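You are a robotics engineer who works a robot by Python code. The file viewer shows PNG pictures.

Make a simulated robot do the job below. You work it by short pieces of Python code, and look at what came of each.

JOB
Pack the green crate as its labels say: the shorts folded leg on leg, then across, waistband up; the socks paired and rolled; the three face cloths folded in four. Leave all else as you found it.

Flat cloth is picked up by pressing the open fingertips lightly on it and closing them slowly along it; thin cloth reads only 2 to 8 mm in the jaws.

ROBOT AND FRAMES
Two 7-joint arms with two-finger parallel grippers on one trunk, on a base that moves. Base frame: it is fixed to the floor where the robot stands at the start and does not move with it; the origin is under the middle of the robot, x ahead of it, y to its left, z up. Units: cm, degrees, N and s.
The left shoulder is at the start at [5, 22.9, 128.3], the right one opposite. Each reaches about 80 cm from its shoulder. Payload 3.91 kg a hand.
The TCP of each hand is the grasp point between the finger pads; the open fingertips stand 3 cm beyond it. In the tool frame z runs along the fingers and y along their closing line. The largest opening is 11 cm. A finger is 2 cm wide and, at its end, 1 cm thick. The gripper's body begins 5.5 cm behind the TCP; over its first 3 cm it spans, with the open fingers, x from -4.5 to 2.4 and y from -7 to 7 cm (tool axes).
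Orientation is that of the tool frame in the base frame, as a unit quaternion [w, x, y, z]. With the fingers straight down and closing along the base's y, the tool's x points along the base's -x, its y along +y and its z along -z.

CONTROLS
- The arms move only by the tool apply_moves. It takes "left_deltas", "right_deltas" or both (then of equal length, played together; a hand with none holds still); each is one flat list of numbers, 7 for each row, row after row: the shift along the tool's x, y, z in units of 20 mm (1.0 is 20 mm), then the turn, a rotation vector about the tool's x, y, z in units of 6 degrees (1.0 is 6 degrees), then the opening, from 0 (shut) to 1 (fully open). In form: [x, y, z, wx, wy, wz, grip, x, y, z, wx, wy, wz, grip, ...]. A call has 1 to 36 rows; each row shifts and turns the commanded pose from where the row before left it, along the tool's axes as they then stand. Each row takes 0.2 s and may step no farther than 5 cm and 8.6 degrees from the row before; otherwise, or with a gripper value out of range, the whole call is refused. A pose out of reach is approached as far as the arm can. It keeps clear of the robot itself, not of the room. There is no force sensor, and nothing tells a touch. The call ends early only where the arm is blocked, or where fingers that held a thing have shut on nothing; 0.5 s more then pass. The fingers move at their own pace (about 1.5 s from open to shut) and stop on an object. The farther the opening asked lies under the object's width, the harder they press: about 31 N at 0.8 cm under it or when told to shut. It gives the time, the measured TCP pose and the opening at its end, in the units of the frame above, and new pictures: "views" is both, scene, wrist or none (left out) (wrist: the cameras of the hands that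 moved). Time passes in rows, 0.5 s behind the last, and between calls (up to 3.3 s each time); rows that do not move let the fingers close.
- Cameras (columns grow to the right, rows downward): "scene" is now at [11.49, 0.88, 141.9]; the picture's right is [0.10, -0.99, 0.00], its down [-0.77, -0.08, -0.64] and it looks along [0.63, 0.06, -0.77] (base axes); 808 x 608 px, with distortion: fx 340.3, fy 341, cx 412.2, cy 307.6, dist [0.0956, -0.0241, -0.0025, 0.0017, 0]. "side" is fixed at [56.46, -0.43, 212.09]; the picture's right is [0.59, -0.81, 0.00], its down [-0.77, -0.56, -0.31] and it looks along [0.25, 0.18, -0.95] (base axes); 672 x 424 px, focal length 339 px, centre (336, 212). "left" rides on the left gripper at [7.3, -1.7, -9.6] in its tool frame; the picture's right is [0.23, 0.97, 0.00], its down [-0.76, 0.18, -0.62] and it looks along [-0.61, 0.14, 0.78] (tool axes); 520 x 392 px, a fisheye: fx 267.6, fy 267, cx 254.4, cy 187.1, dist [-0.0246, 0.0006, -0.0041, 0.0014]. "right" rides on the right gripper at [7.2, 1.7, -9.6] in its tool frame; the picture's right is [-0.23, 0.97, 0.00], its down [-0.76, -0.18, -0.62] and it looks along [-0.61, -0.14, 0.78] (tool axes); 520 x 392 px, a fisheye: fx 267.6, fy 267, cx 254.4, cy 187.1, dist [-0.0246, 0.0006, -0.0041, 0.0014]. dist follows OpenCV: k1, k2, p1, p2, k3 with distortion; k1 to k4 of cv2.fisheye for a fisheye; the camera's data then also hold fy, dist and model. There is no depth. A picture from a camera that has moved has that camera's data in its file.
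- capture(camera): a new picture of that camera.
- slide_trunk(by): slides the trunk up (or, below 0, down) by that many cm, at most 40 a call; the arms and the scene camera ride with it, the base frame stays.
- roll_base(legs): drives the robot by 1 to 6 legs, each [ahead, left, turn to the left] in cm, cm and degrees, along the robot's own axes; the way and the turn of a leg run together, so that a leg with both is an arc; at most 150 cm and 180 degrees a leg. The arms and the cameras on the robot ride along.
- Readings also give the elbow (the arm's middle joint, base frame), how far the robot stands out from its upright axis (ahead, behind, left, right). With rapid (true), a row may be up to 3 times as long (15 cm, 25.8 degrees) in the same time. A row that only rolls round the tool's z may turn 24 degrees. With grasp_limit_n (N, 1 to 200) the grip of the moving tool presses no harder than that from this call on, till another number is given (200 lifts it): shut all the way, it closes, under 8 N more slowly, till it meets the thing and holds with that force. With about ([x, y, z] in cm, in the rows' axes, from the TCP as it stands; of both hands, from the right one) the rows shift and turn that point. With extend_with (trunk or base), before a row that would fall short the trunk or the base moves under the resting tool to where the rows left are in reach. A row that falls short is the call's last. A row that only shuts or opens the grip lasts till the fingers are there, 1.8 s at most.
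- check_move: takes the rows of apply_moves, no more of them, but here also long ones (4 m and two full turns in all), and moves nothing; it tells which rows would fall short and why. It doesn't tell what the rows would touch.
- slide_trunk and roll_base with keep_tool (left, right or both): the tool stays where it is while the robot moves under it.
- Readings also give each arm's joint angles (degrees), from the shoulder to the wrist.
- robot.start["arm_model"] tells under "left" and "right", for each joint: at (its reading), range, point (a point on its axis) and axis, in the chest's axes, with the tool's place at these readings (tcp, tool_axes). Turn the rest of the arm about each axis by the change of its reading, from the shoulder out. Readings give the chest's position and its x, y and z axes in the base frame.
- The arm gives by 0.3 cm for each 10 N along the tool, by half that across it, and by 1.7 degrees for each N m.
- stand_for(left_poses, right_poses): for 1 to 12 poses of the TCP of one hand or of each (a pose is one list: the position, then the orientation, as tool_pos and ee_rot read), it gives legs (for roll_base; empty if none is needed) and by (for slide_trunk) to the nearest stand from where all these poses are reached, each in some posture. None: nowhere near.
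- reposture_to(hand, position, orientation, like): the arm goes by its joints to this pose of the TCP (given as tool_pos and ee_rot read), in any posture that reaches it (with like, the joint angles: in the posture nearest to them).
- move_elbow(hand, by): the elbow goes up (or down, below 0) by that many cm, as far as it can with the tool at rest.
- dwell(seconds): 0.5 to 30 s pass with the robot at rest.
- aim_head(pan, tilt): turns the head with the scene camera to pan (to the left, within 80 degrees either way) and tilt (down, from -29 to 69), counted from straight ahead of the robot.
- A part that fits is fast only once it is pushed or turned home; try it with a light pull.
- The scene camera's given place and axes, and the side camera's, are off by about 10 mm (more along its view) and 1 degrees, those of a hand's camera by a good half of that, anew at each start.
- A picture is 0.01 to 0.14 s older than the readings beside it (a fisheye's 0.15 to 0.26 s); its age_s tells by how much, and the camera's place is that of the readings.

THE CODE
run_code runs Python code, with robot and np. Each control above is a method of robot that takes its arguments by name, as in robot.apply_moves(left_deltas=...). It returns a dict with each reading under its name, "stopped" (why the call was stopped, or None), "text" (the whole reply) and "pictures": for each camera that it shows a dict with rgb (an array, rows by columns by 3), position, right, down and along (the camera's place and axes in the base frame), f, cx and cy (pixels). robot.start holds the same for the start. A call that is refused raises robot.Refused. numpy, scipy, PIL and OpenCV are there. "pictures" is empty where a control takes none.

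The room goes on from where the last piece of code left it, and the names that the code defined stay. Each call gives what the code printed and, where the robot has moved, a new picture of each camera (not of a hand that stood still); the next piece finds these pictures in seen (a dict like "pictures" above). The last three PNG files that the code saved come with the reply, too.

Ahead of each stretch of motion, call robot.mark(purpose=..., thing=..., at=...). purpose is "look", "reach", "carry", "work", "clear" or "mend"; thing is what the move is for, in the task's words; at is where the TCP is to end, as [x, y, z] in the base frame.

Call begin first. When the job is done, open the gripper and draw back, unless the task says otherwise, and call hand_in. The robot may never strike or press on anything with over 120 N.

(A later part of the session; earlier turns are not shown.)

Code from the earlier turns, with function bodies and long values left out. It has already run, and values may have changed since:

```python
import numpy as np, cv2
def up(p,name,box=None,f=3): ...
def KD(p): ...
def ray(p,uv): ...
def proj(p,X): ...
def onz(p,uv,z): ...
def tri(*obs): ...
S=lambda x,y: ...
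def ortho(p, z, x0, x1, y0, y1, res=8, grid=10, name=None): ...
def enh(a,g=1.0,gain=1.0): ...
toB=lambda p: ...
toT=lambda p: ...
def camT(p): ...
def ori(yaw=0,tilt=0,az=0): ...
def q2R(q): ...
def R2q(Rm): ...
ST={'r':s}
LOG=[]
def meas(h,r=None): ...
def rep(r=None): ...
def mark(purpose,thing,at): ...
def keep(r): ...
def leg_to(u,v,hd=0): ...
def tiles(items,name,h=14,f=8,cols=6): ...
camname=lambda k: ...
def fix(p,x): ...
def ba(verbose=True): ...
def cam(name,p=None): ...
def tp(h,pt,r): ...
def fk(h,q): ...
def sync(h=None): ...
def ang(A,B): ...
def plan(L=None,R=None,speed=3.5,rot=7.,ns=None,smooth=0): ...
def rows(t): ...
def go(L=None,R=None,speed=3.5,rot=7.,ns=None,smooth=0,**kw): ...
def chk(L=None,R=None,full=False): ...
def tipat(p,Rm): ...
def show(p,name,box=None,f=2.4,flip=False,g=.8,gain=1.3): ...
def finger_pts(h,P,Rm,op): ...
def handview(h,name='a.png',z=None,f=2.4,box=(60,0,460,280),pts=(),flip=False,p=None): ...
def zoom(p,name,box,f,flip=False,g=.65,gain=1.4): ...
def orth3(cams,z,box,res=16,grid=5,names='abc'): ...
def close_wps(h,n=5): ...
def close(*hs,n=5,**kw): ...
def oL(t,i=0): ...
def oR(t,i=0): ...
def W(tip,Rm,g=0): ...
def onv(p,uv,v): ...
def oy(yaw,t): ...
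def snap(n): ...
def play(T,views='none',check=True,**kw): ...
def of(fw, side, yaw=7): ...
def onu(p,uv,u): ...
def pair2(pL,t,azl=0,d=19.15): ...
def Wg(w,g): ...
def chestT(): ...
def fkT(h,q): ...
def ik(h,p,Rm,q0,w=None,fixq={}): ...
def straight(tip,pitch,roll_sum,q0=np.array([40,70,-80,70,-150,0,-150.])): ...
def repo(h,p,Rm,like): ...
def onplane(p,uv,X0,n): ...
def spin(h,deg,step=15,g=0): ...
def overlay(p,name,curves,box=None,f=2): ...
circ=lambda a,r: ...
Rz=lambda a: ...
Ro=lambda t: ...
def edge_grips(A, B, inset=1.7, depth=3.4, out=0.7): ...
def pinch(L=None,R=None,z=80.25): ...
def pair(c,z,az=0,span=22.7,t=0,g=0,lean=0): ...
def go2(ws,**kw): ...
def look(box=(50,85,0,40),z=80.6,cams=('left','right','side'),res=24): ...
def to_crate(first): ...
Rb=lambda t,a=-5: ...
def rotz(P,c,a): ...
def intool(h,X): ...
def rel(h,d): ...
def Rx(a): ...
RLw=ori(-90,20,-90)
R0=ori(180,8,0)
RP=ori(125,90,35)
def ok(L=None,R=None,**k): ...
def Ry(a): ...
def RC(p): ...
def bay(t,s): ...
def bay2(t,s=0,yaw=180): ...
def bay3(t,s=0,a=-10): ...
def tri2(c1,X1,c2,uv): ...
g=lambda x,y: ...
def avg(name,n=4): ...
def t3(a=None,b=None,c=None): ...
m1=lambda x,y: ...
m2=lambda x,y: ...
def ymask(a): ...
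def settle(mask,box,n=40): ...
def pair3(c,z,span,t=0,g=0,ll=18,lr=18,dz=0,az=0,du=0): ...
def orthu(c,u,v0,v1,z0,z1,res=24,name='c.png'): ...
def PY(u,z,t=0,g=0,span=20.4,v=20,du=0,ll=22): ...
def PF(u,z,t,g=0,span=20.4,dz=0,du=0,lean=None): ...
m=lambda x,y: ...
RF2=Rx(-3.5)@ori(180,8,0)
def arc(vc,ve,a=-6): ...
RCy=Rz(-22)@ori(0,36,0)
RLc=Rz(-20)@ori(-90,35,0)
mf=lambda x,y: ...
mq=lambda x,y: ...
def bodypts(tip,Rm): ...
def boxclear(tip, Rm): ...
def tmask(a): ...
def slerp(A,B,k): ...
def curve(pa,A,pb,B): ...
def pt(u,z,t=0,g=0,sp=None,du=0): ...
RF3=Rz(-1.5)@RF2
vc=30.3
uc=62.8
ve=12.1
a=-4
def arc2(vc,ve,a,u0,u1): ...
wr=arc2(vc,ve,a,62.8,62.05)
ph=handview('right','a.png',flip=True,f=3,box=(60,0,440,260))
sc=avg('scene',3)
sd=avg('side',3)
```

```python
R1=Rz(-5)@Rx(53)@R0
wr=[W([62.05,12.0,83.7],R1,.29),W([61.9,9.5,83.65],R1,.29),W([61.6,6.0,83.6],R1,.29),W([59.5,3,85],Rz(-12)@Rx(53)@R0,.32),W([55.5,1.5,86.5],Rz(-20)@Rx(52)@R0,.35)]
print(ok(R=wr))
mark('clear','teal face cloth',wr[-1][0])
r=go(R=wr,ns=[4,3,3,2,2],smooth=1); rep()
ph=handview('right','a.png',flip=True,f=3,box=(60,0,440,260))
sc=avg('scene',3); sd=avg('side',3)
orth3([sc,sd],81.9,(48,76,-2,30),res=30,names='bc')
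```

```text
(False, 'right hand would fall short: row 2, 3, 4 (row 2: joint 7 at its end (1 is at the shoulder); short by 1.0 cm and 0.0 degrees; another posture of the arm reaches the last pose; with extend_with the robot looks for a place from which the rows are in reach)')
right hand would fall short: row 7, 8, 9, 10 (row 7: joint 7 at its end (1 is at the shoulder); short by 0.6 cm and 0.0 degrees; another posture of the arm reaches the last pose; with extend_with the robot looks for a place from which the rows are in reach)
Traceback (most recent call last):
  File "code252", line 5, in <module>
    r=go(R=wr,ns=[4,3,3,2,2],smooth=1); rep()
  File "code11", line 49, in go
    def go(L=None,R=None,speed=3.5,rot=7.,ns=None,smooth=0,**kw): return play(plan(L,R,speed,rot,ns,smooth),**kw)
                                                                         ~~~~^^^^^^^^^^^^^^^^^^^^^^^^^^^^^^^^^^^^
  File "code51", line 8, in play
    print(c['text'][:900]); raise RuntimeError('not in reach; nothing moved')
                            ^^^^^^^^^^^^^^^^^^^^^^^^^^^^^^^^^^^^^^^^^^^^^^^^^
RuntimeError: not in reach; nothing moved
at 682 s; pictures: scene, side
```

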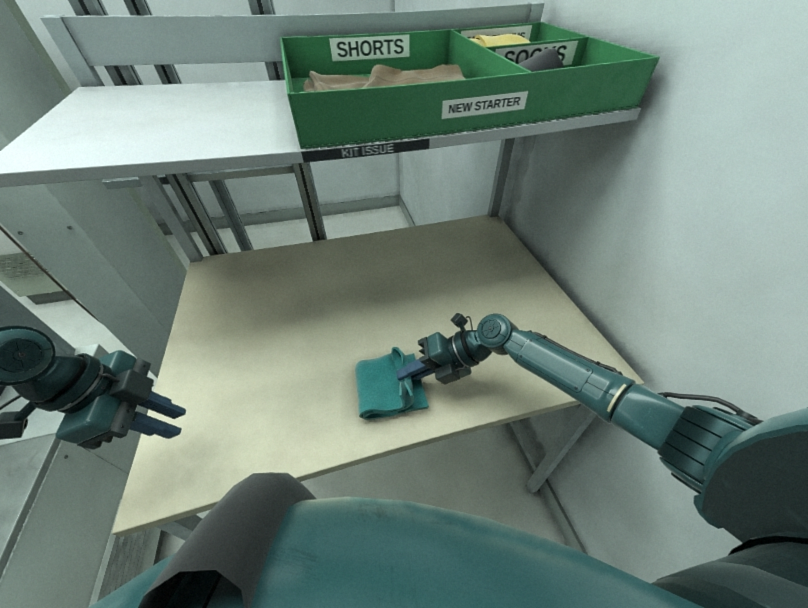

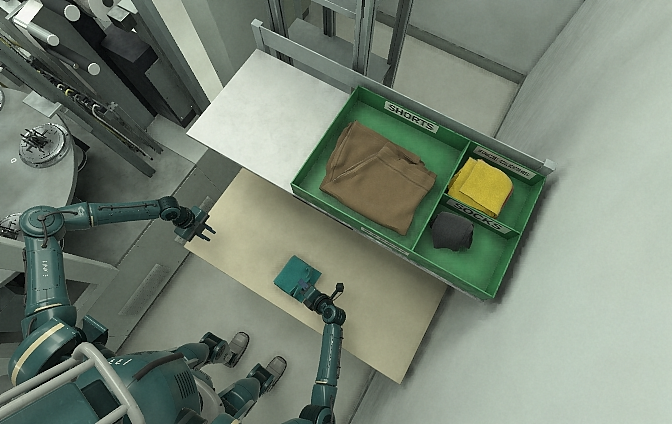

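```python
def Rw(a,s=53): return Rz(a)@Rx(s)@R0
wr=[W([62.05,12.0,83.7],Rw(-6),.29),W([61.9,9.5,83.65],Rw(-10),.29),W([61.4,6.0,83.6],Rw(-15),.29),W([59,3,85],Rw(-20),.32),W([55.5,1.5,86.5],Rw(-25,52),.35)]
print(ok(R=wr,ns=[4,3,3,2,2]))
r=go(R=wr,ns=[4,3,3,2,2],smooth=1); rep()
ph=handview('right','a.png',flip=True,f=3,box=(60,0,440,260))
sc=avg('scene',3); sd=avg('side',3)
orth3([sc,sd],81.9,(48,76,-2,30),res=30,names='bc')
```

```text
(True, 'every row is in reach')
left tcp [57.98 49.91 93.84] tip [57.97 48.89 91.02] z [-0.   -0.34 -0.94] y [ 1. -0. -0.] open 2.12 elb [ 37.  70. 129.] q [  94.   54. -127.   94.  112.  -45.  -65.]
right tcp [54.11 -0.43 88.5 ] tip [55.47  1.51 86.67] z [ 0.45  0.65 -0.61] y [-0.26 -0.56 -0.79] open 3.83 elb [ 20. -25. 110.] q [  -2.   56.  -29.  103.   91.  -31. -152.]
t 685.6 chest [ 13.3  23.2 128.4] head 0.4 out [51.0, 30.0, 54.0, 55.0]
at 686 s; pictures: scene, right, side, a.png, b.png, c.png
```

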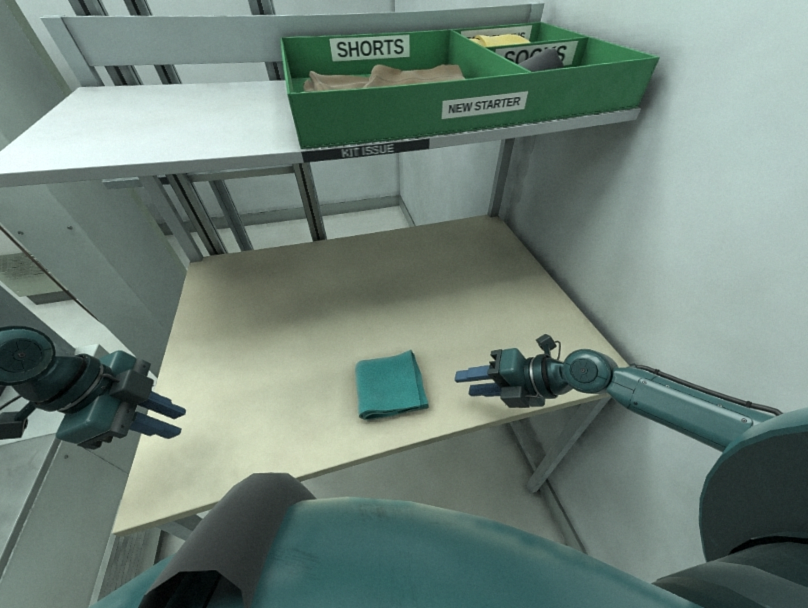

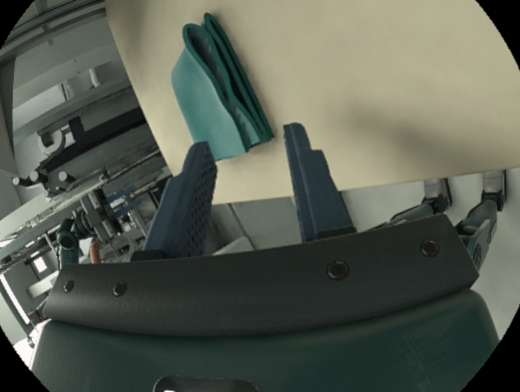

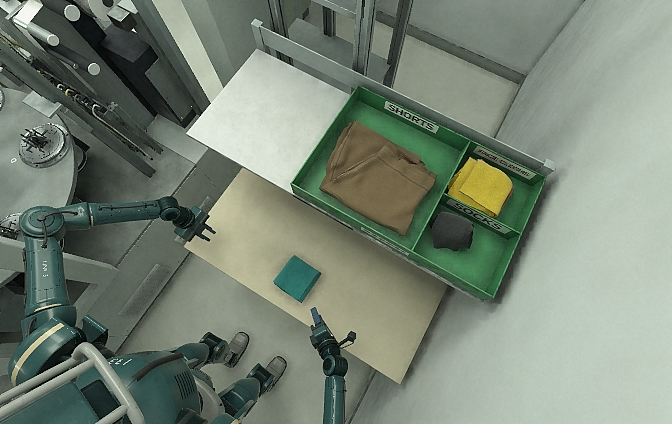

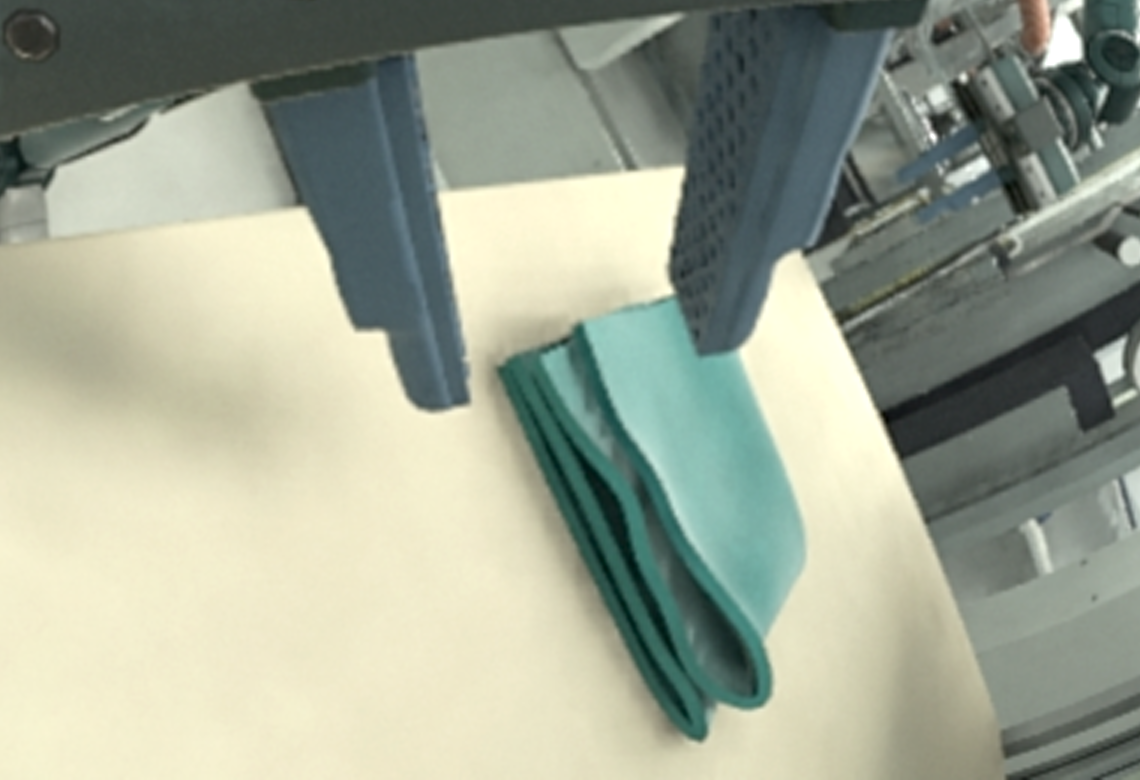

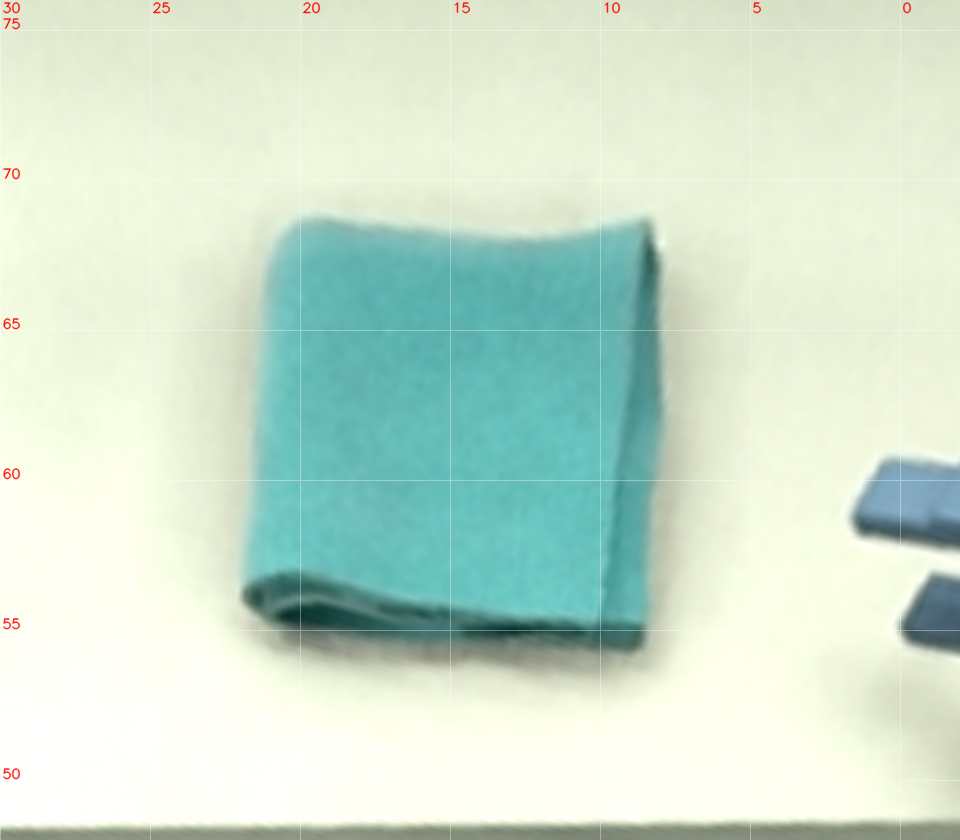

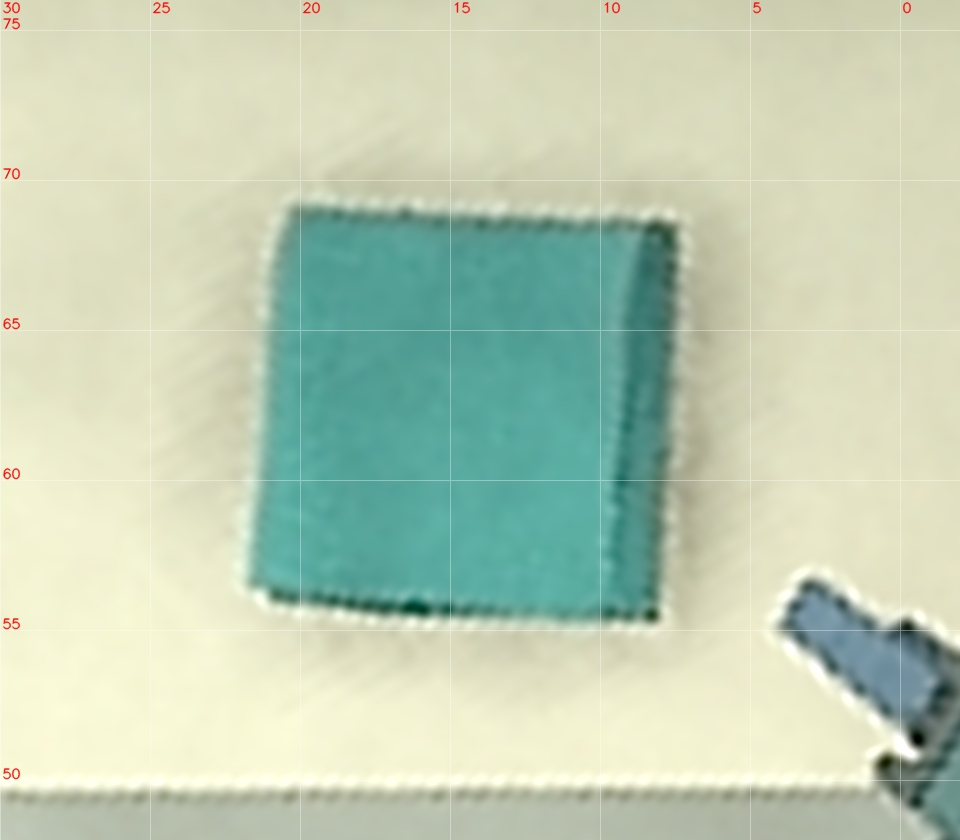

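```python
print(RP.round(2),RCy.round(2),RLw.round(2),sep='\n')
tv=13.7
wr=[W([50.5,2.5,87],ori(128,62,38),.4),W([45.5,tv-6,85],ori(122,80,32),.41),W([45.6,tv-1.85,81.9],RP,.43),W([48.25,tv,81.8],RP,.43)]
wl=[W([61,36,90],RLw,.2),W([63,25,88],RLw,.2),W([63.8,18,85.5],RLw,.2),W([63.8,16.4,84],RLw,.2)]
print(ok(L=wl,R=wr,smooth=1))
q=np.array(ST['r']['right_joint angles'])
for w in wr: s=ik('right',w[0],w[1],q); q=s[0]; print(s)
for k,p,r_ in LOG[-3:]: print(k,r_['clock'])
ph=avg('right',4); sc=avg('scene',4); sd=avg('side',4)
mh=zoom(ph,'a.png',(150,0,300,180),6,g=.65,gain=1.4); ms=zoom(sc,'b.png',(345,335,440,430),10); md=zoom(sd,'c.png',(265,245,330,312),14)
```

```text
[[ 0.57 -0.    0.82]
 [-0.82  0.    0.57]
 [-0.   -1.   -0.  ]]
[[-0.75  0.37  0.54]
 [ 0.3   0.93 -0.22]
 [-0.59  0.   -0.81]]
[[-0.    1.    0.  ]
 [ 0.94  0.   -0.34]
 [-0.34  0.   -0.94]]
(False, "right hand would fall short: row 12 (row 12: the arm would meet the robot's body; short by 1.4 cm and 0.0 degrees; the last pose is in reach with the trunk moved by -5.0 cm; with extend_with the robot looks for a place from which the rows are in reach)")
(array([ -10.,   65.,  -44.,  114.,  113.,    9., -160.]), np.float64(0.0), np.float64(0.0), array([ 17., -27., 114.]))
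(array([  -8.,   54.,  -63.,  104.,   71.,   40., -130.]), np.float64(0.0), np.float64(0.0), array([ 17., -24., 109.]))
(array([  -1.,   42.,  -72.,   86.,   56.,   52., -118.]), np.float64(0.0), np.float64(0.0), array([ 19., -19., 104.]))
(array([   2.,   39.,  -71.,   84.,   57.,   49., -118.]), np.float64(0.0), np.float64(0.0), array([ 20., -18., 103.]))
scene 521.6
scene 596.0
scene 625.7
at 686 s; pictures: scene, side, a.png, b.png, c.png
```

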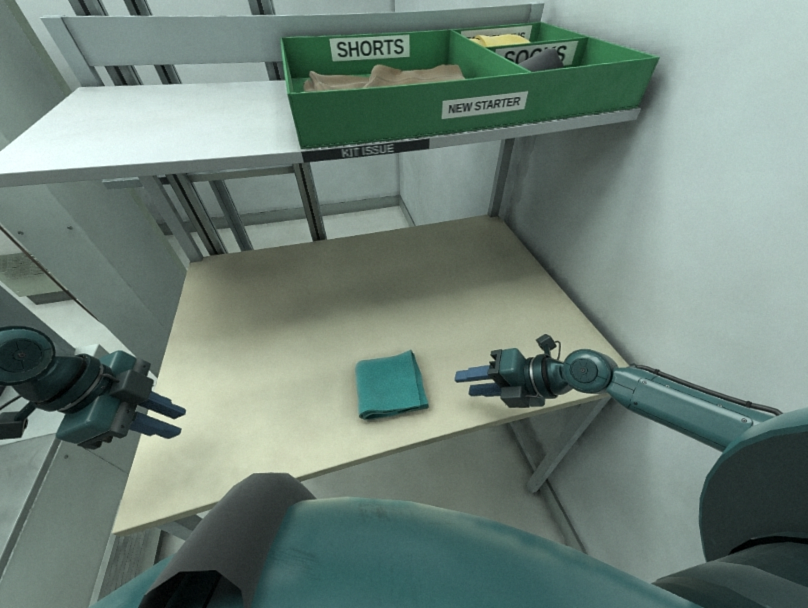

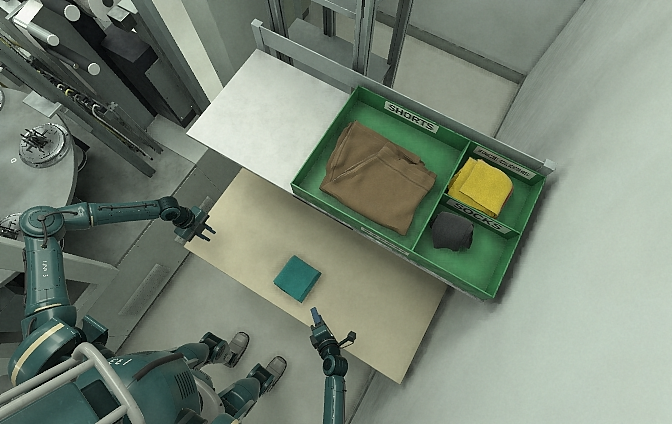

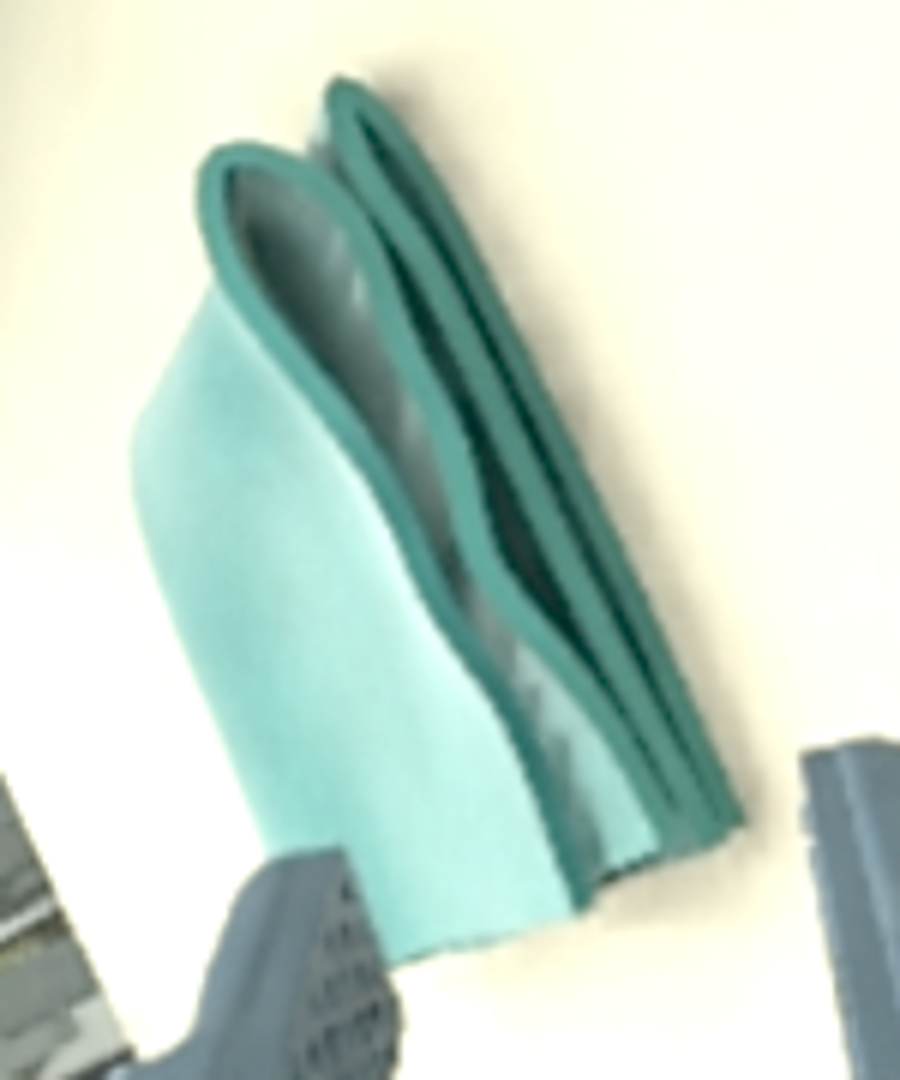

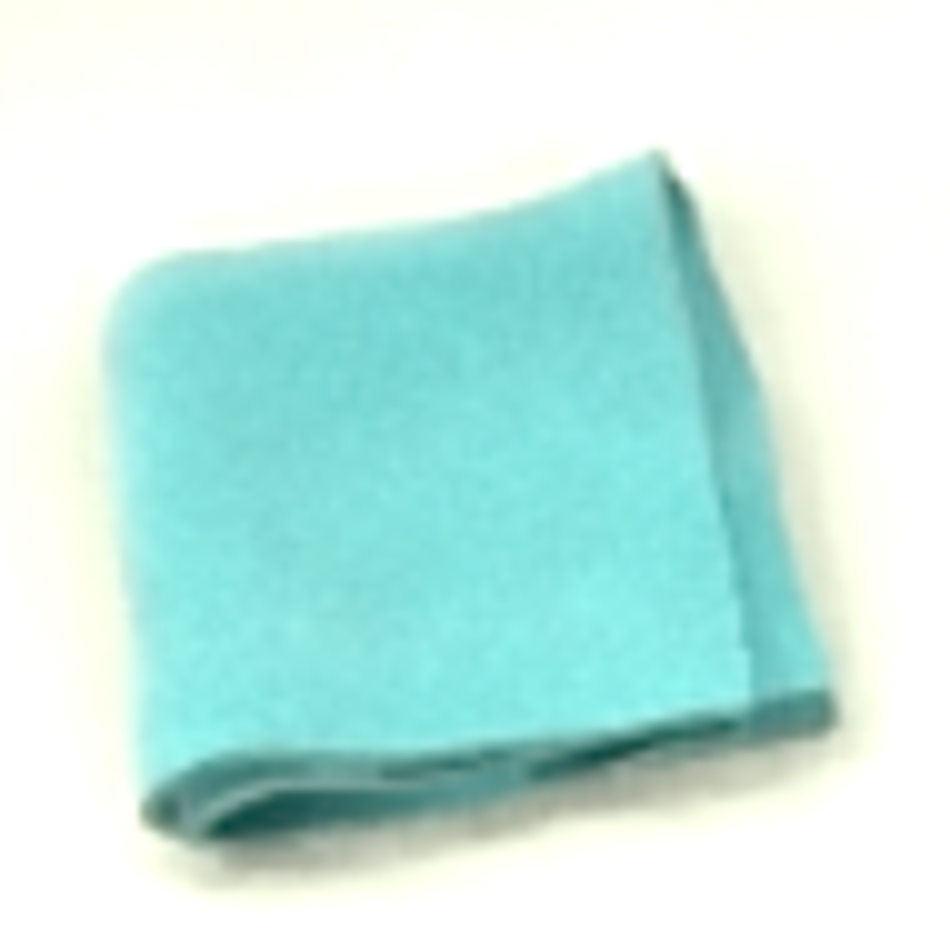

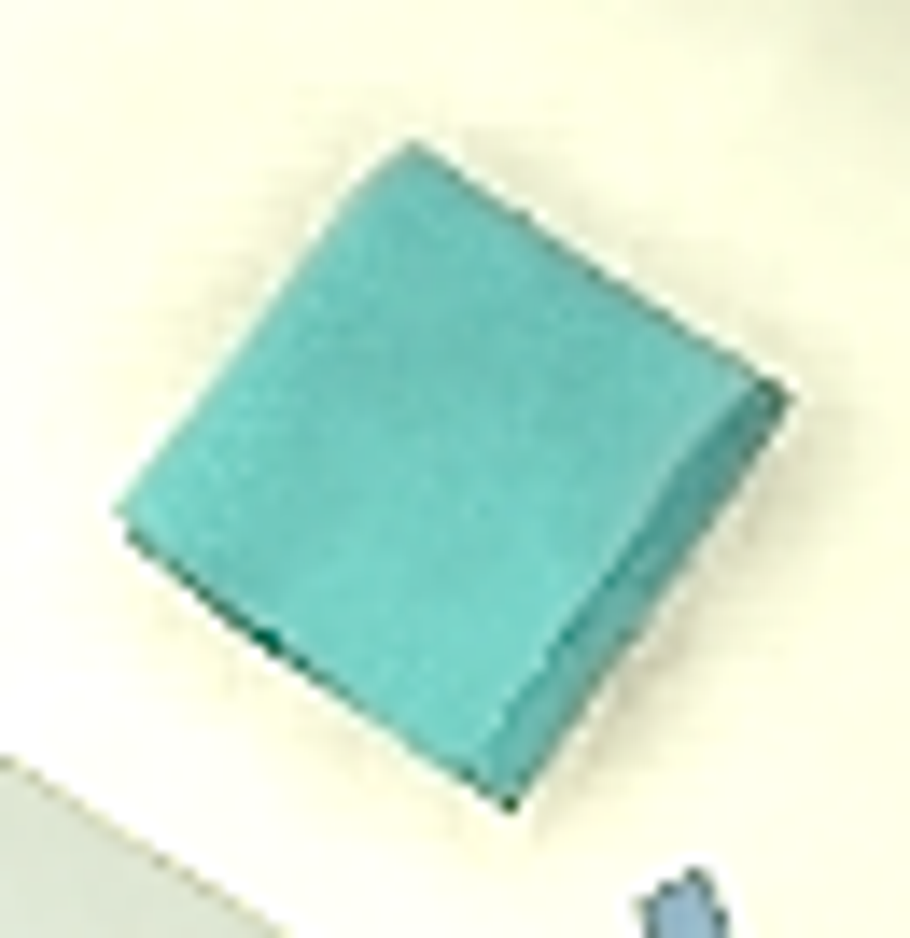

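```python
for tv in(12.5,11.5,10.5):
    wr=[W([51,1.5,87],ori(130,62,42),.4),W([46.5,tv-6,85],ori(124,80,34),.41),W([46.2,tv-1.6,81.9],RP,.43),W([48.25,tv,81.3],RP,.43)]
    print(tv,ok(R=wr,smooth=1))
for dd in (0,):
    print(np.round(bodypts([48.25,11,81.5],RP),1).tolist())
```

```text
12.5 (False, 'right hand would fall short: row 5, 6, 7, 8, 9 (row 5: joint 7 at its end (1 is at the shoulder); short by 2.0 cm and 5.0 degrees; another posture of the arm reaches the last pose; with extend_with the robot looks for a place from which the rows are in reach)')
11.5 (False, 'right hand would fall short: row 5, 6, 7, 8, 9 (row 5: joint 7 at its end (1 is at the shoulder); short by 1.9 cm and 5.0 degrees; another posture of the arm reaches the last pose; with extend_with the robot looks for a place from which the rows are in reach)')
10.5 (False, 'right hand would fall short: row 5, 6, 7, 8, 9 (row 5: joint 7 at its end (1 is at the shoulder); short by 1.8 cm and 5.0 degrees; another posture of the arm reaches the last pose; with extend_with the robot looks for a place from which the rows are in reach)')
[[39.9, 8.2, 88.5], [35.8, 5.3, 88.5], [39.9, 8.2, 74.5], [35.8, 5.3, 74.5], [42.7, 4.1, 88.5], [38.6, 1.2, 88.5], [42.7, 4.1, 74.5], [38.6, 1.2, 74.5], [38.6, 9.9, 83.5], [35.4, 7.6, 83.5], [38.6, 9.9, 79.5], [35.4, 7.6, 79.5]]
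at 686 s; pictures: scene, side
```

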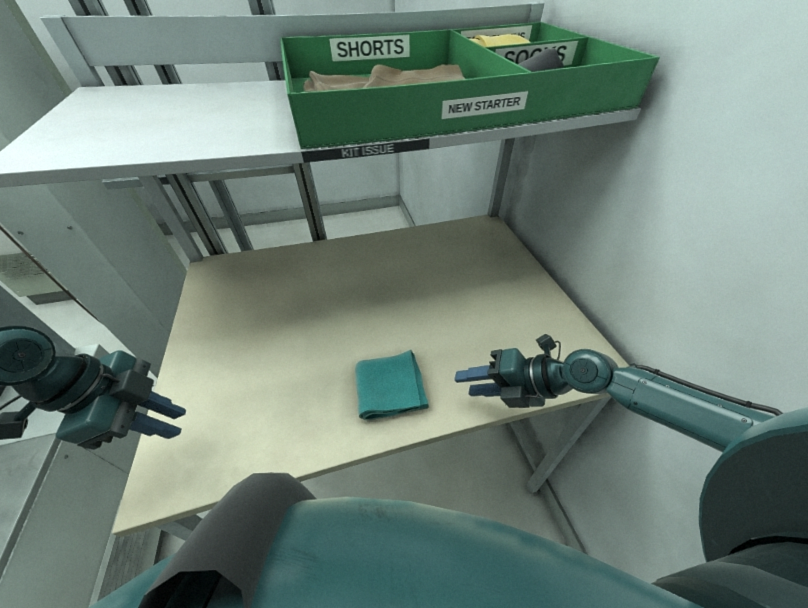

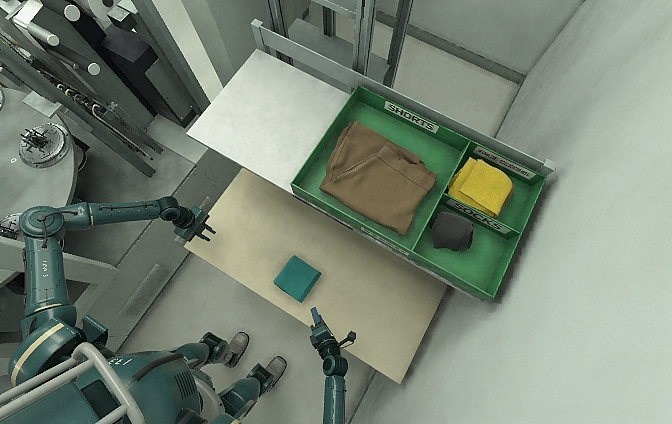

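```python
for tv in(12.5,11.5):
  for nm,w0 in(('orig',[W([50.5,2.5,87],ori(128,62,38),.4),W([45.5,tv-6,85],ori(122,80,32),.41)]),
             ('b',[W([50.5,3,86.5],ori(124,60,34),.4),W([46.3,tv-5,84.5],ori(120,78,30),.41)]),
             ('c',[W([51,4,86.5],ori(122,58,34),.4),W([47,tv-4,84.3],ori(118,76,29),.41)])):
    wr=w0+[W([46.4,tv-1.4,81.9],RP,.43),W([48.25,tv,81.3],RP,.43)]
    print(tv,nm,ok(R=wr,smooth=1))
```

```text
12.5 orig (True, 'every row is in reach')
12.5 b (True, 'every row is in reach')
12.5 c (True, 'every row is in reach')
11.5 orig (True, 'every row is in reach')
11.5 b (True, 'every row is in reach')
11.5 c (True, 'every row is in reach')
at 686 s; pictures: scene, side
```

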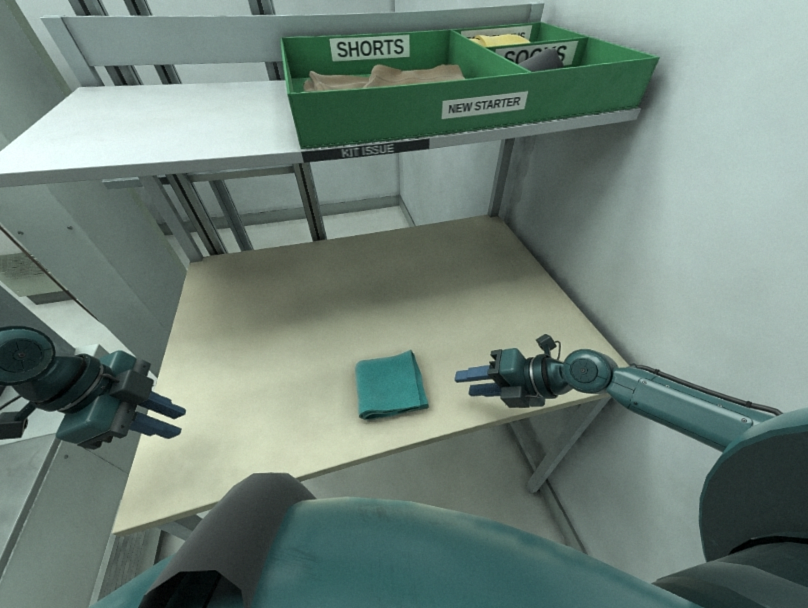

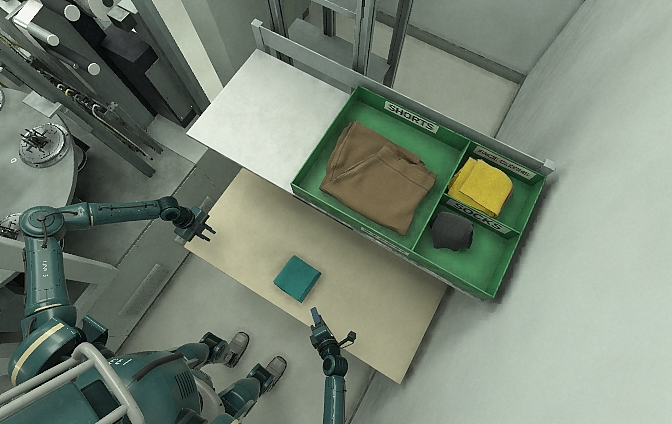

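```python
tv=12.0
wr=[W([50.5,3,86.5],ori(124,60,34),.4),W([46.3,tv-5,84.5],ori(120,78,30),.41),W([46.4,tv-1.4,81.9],RP,.43),W([48.25,tv,81.6],RP,.43)]
wl=[W([60.5,38,90],RLw,.2),W([63,25,88],RLw,.2),W([63.8,18,85.8],RLw,.2),W([63.8,16.0,83.8],RLw,.2)]
print(ok(L=wl,R=wr,smooth=1))
mark('reach','folded teal face cloth',wr[-1][0])
r=go(L=wl,R=wr,smooth=1,ns=[None,None,3,2]); rep()
sc=avg('scene',3); ph=avg('right',3)
zoom(sc,'a.png',(290,310,480,480),6); zoom(ph,'b.png',(100,20,400,260),3.5)
```

```text
(True, 'every row is in reach')
left tcp [63.74 16.92 86.63] tip [63.73 15.91 83.8 ] z [-0.   -0.34 -0.94] y [ 1.   -0.01 -0.  ] open 2.12 elb [ 48.  44. 119.] q [  75.   -1. -116.   53.  108.  -44.  -43.]
right tcp [45.74 10.32 81.67] tip [48.2  12.04 81.66] z [ 0.82  0.57 -0.  ] y [-0.  0. -1.] open 4.73 elb [ 15. -16. 102.] q [ -11.   34.  -49.   84.   33.   41. -103.]
t 688.7 chest [ 13.3  23.2 128.4] head 0.4 out [56.0, 30.0, 30.0, 46.0]
at 689 s; pictures: scene, right, left, side, a.png, b.png
```

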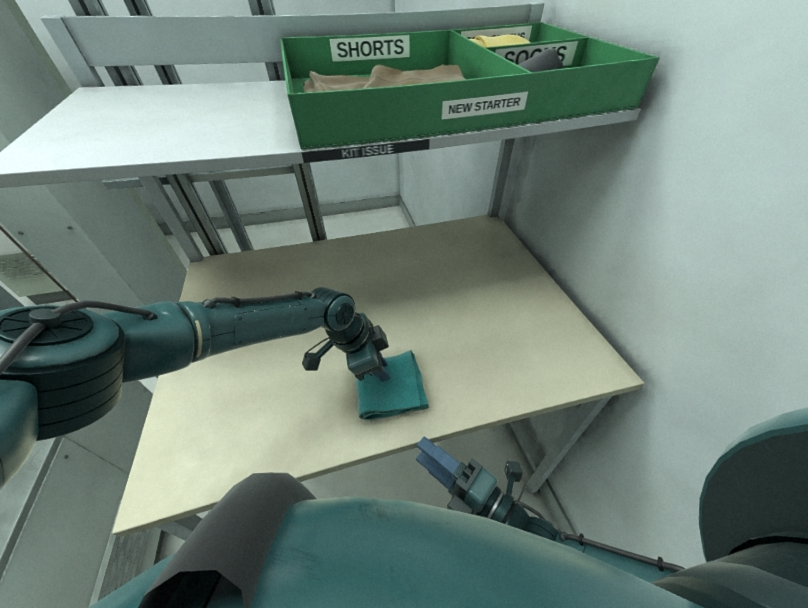

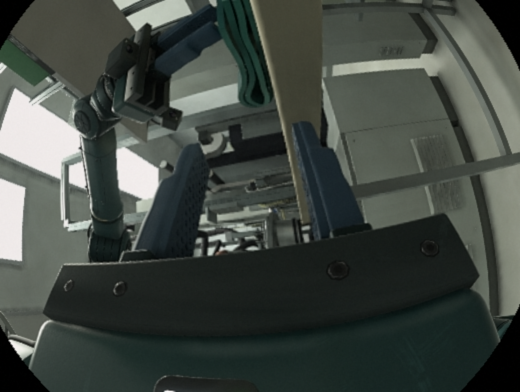

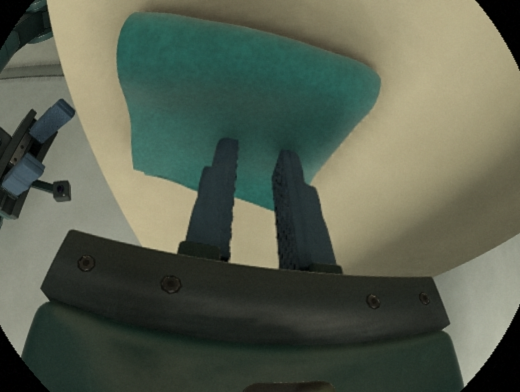

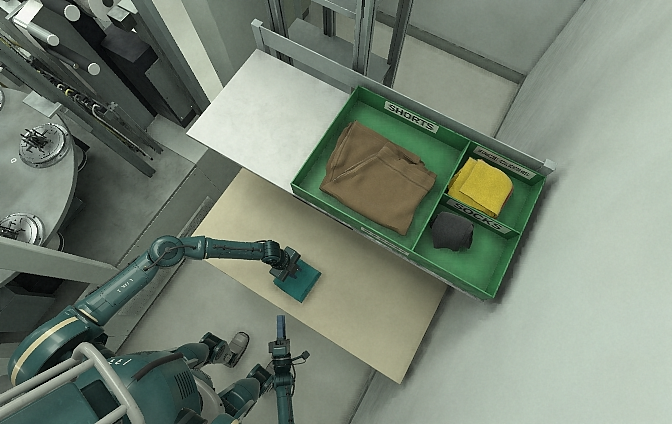

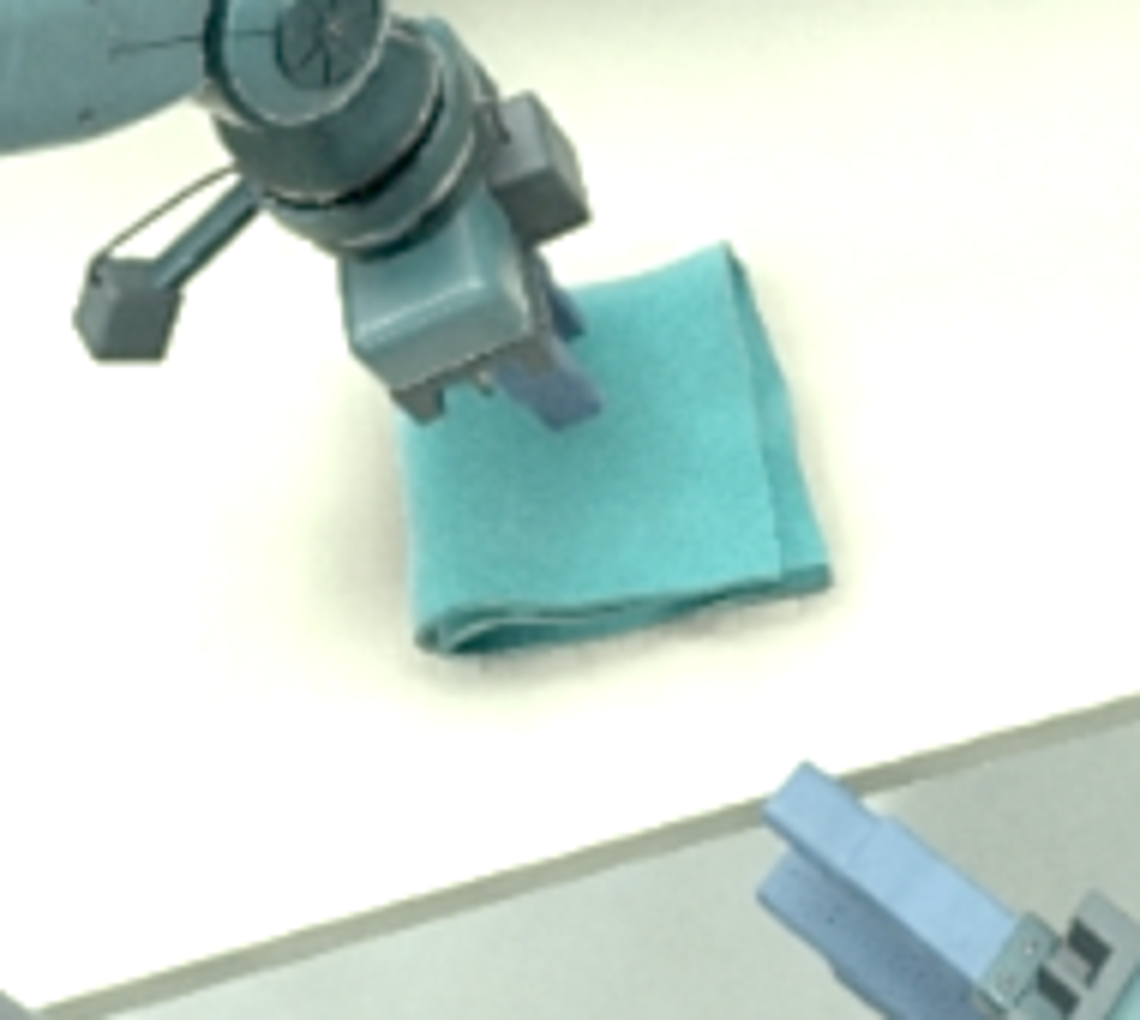

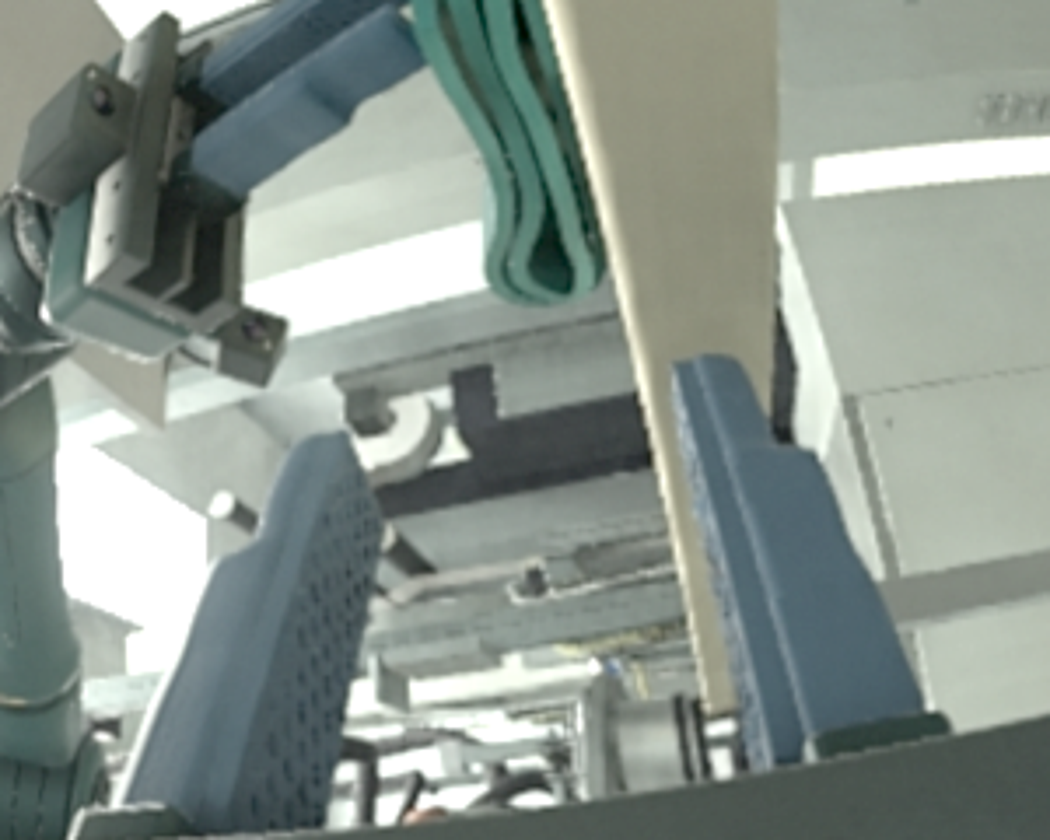

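```python
wl=[W([63.8,15.7,81.75],RLw,.2),W([53.4,14.0,81.75],RLw,.2)]
print(ok(L=wl))
mark('work','folded teal face cloth, slide to the table edge',wl[-1][0])
r=go(L=wl,ns=[3,8]); rep()
sc=avg('scene',3); ph=avg('right',3); sd=avg('side',3)
zoom(ph,'a.png',(100,0,400,260),3.5)
orth3([sc,sd],81.9,(38,66,-2,28),res=30,names='bc')
```

```text
(True, 'every row is in reach')
left tcp [53.26 14.88 84.66] tip [53.26 13.86 81.84] z [ 0.   -0.34 -0.94] y [ 1. -0.  0.] open 2.12 elb [ 48.  44. 121.] q [  79.   -0. -127.   78.   90.  -32.  -11.]
right tcp [45.73 10.29 81.68] tip [48.19 12.01 81.67] z [ 0.82  0.57 -0.  ] y [-0.01 -0.   -1.  ] open 4.73 elb [ 14. -16. 102.] q [ -12.   35.  -49.   84.   33.   40. -103.]
t 691.3 chest [ 13.3  23.2 128.3] head 0.4 out [46.0, 30.0, 30.0, 47.0]
at 691 s; pictures: scene, left, side, a.png, b.png, c.png
```

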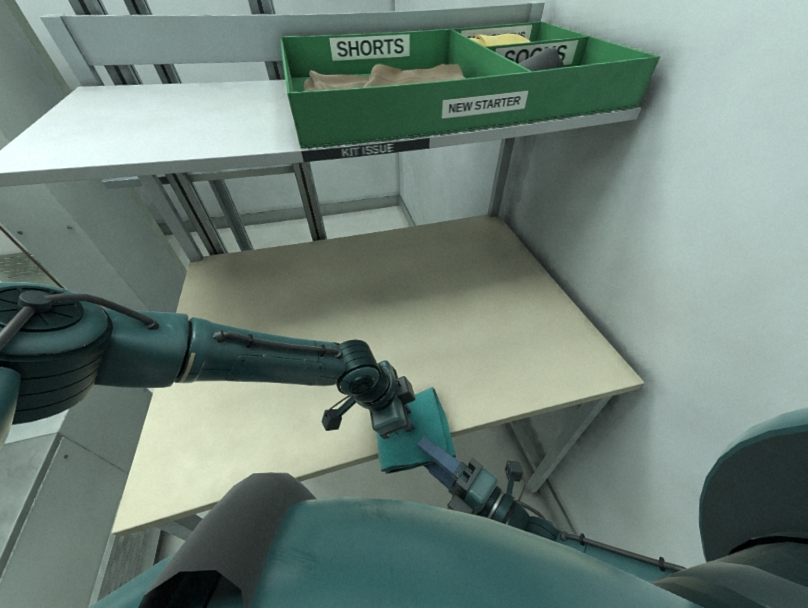

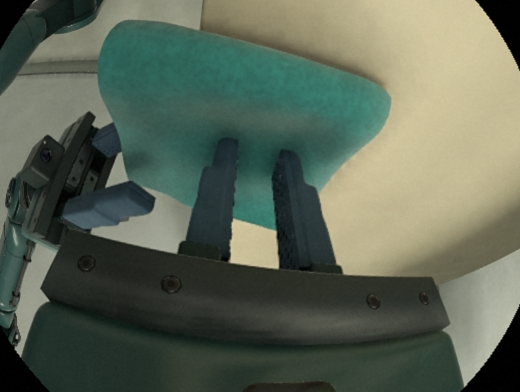

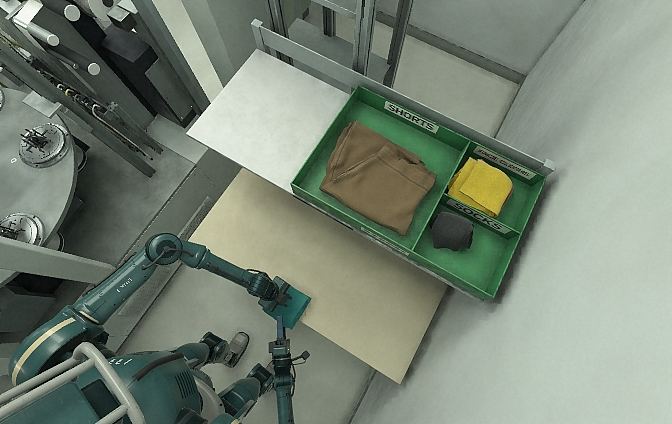

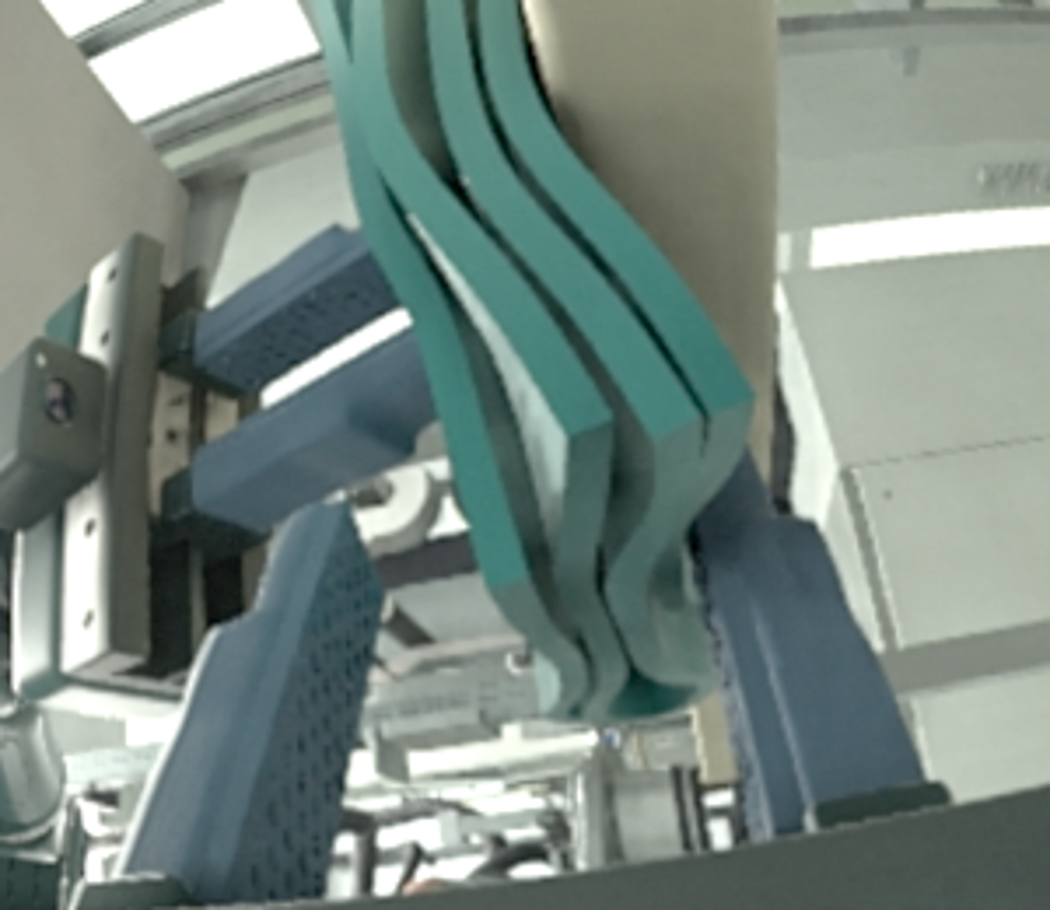

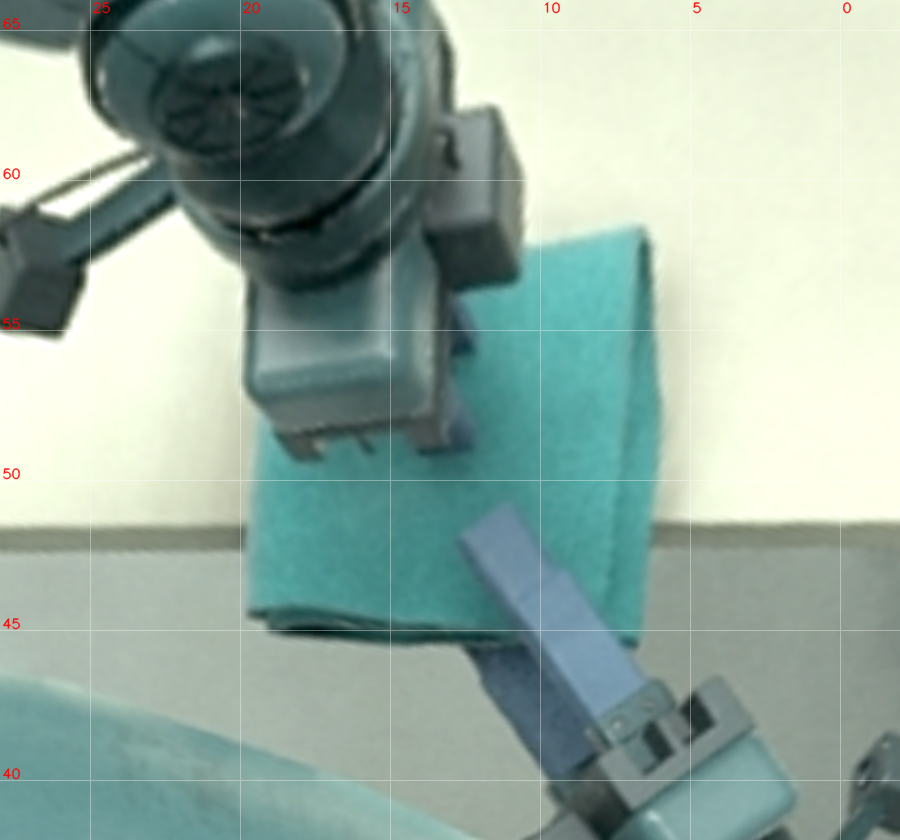

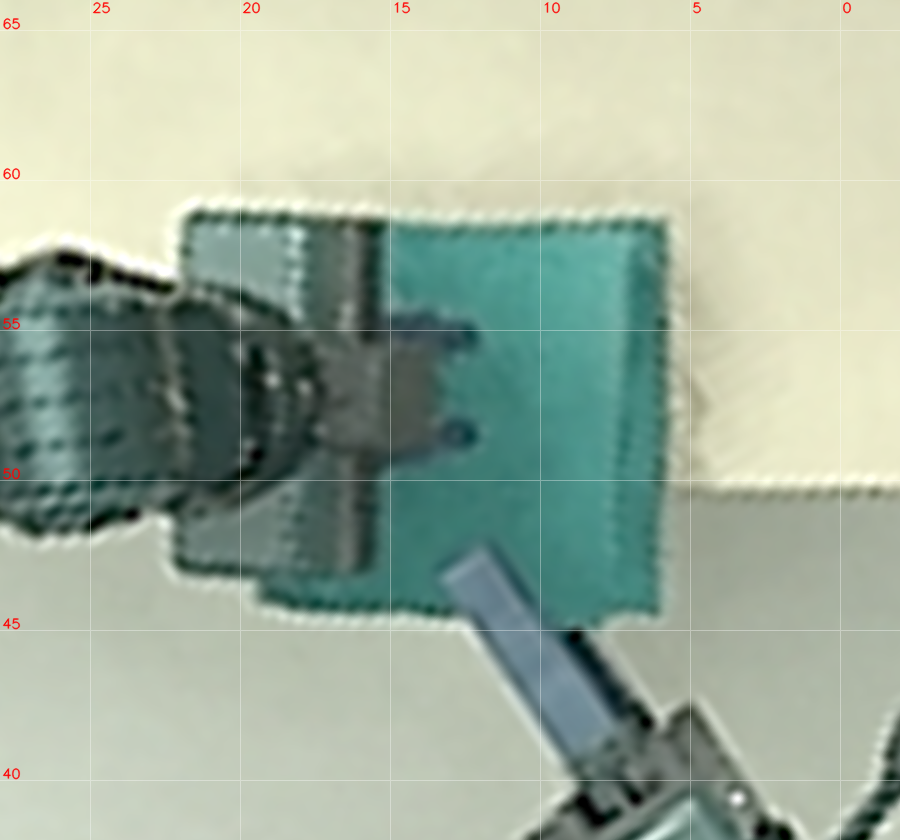

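```python
mark('reach','folded teal face cloth',tipat([48.25,tv,81.2],RP))
r=go(R=[W([48.3,tv,81.15],RP,0)],ns=[6]); rep()
ph=snap('right'); zoom(ph,'a.png',(100,0,400,260),3.5)
wl=[W([53.6,15.5,85],RLw,.2),W([55,26,90],RLw,.2),W([56,38,98],RLw,.2),W([56,44,112],RLw,.2),W([56,46,122],RLw,.2)]
wr=[None,W([51,tv,87],Ry(45)@RP,0),W([55,11.5,96],Rz(-15)@Ry(90)@RP,0),W([60,7,119],ori(25,36,25),0),W([64,1,142],RCy,0)]
print(ok(L=wl,R=wr,smooth=1)); print(RLc.round(2))
```

```text
left tcp [53.27 14.9  84.66] tip [53.27 13.87 81.84] z [ 0.   -0.34 -0.94] y [ 1. -0.  0.] open 2.12 elb [ 48.  44. 121.] q [  79.   -0. -127.   78.   90.  -32.  -11.]
right tcp [45.84 10.38 81.29] tip [48.3  12.1  81.29] z [ 0.82  0.57 -0.  ] y [-0. -0. -1.] open 0.99 elb [ 15. -16. 102.] q [ -11.   34.  -49.   83.   33.   41. -103.]
t 693.9 chest [ 13.3  23.2 128.3] head 0.4 out [46.0, 30.0, 30.0, 46.0]
(True, 'every row is in reach')
[[ 0.34  0.77  0.54]
 [ 0.94 -0.28 -0.2 ]
 [-0.    0.57 -0.82]]
at 694 s; pictures: scene, right, side, a.png
```

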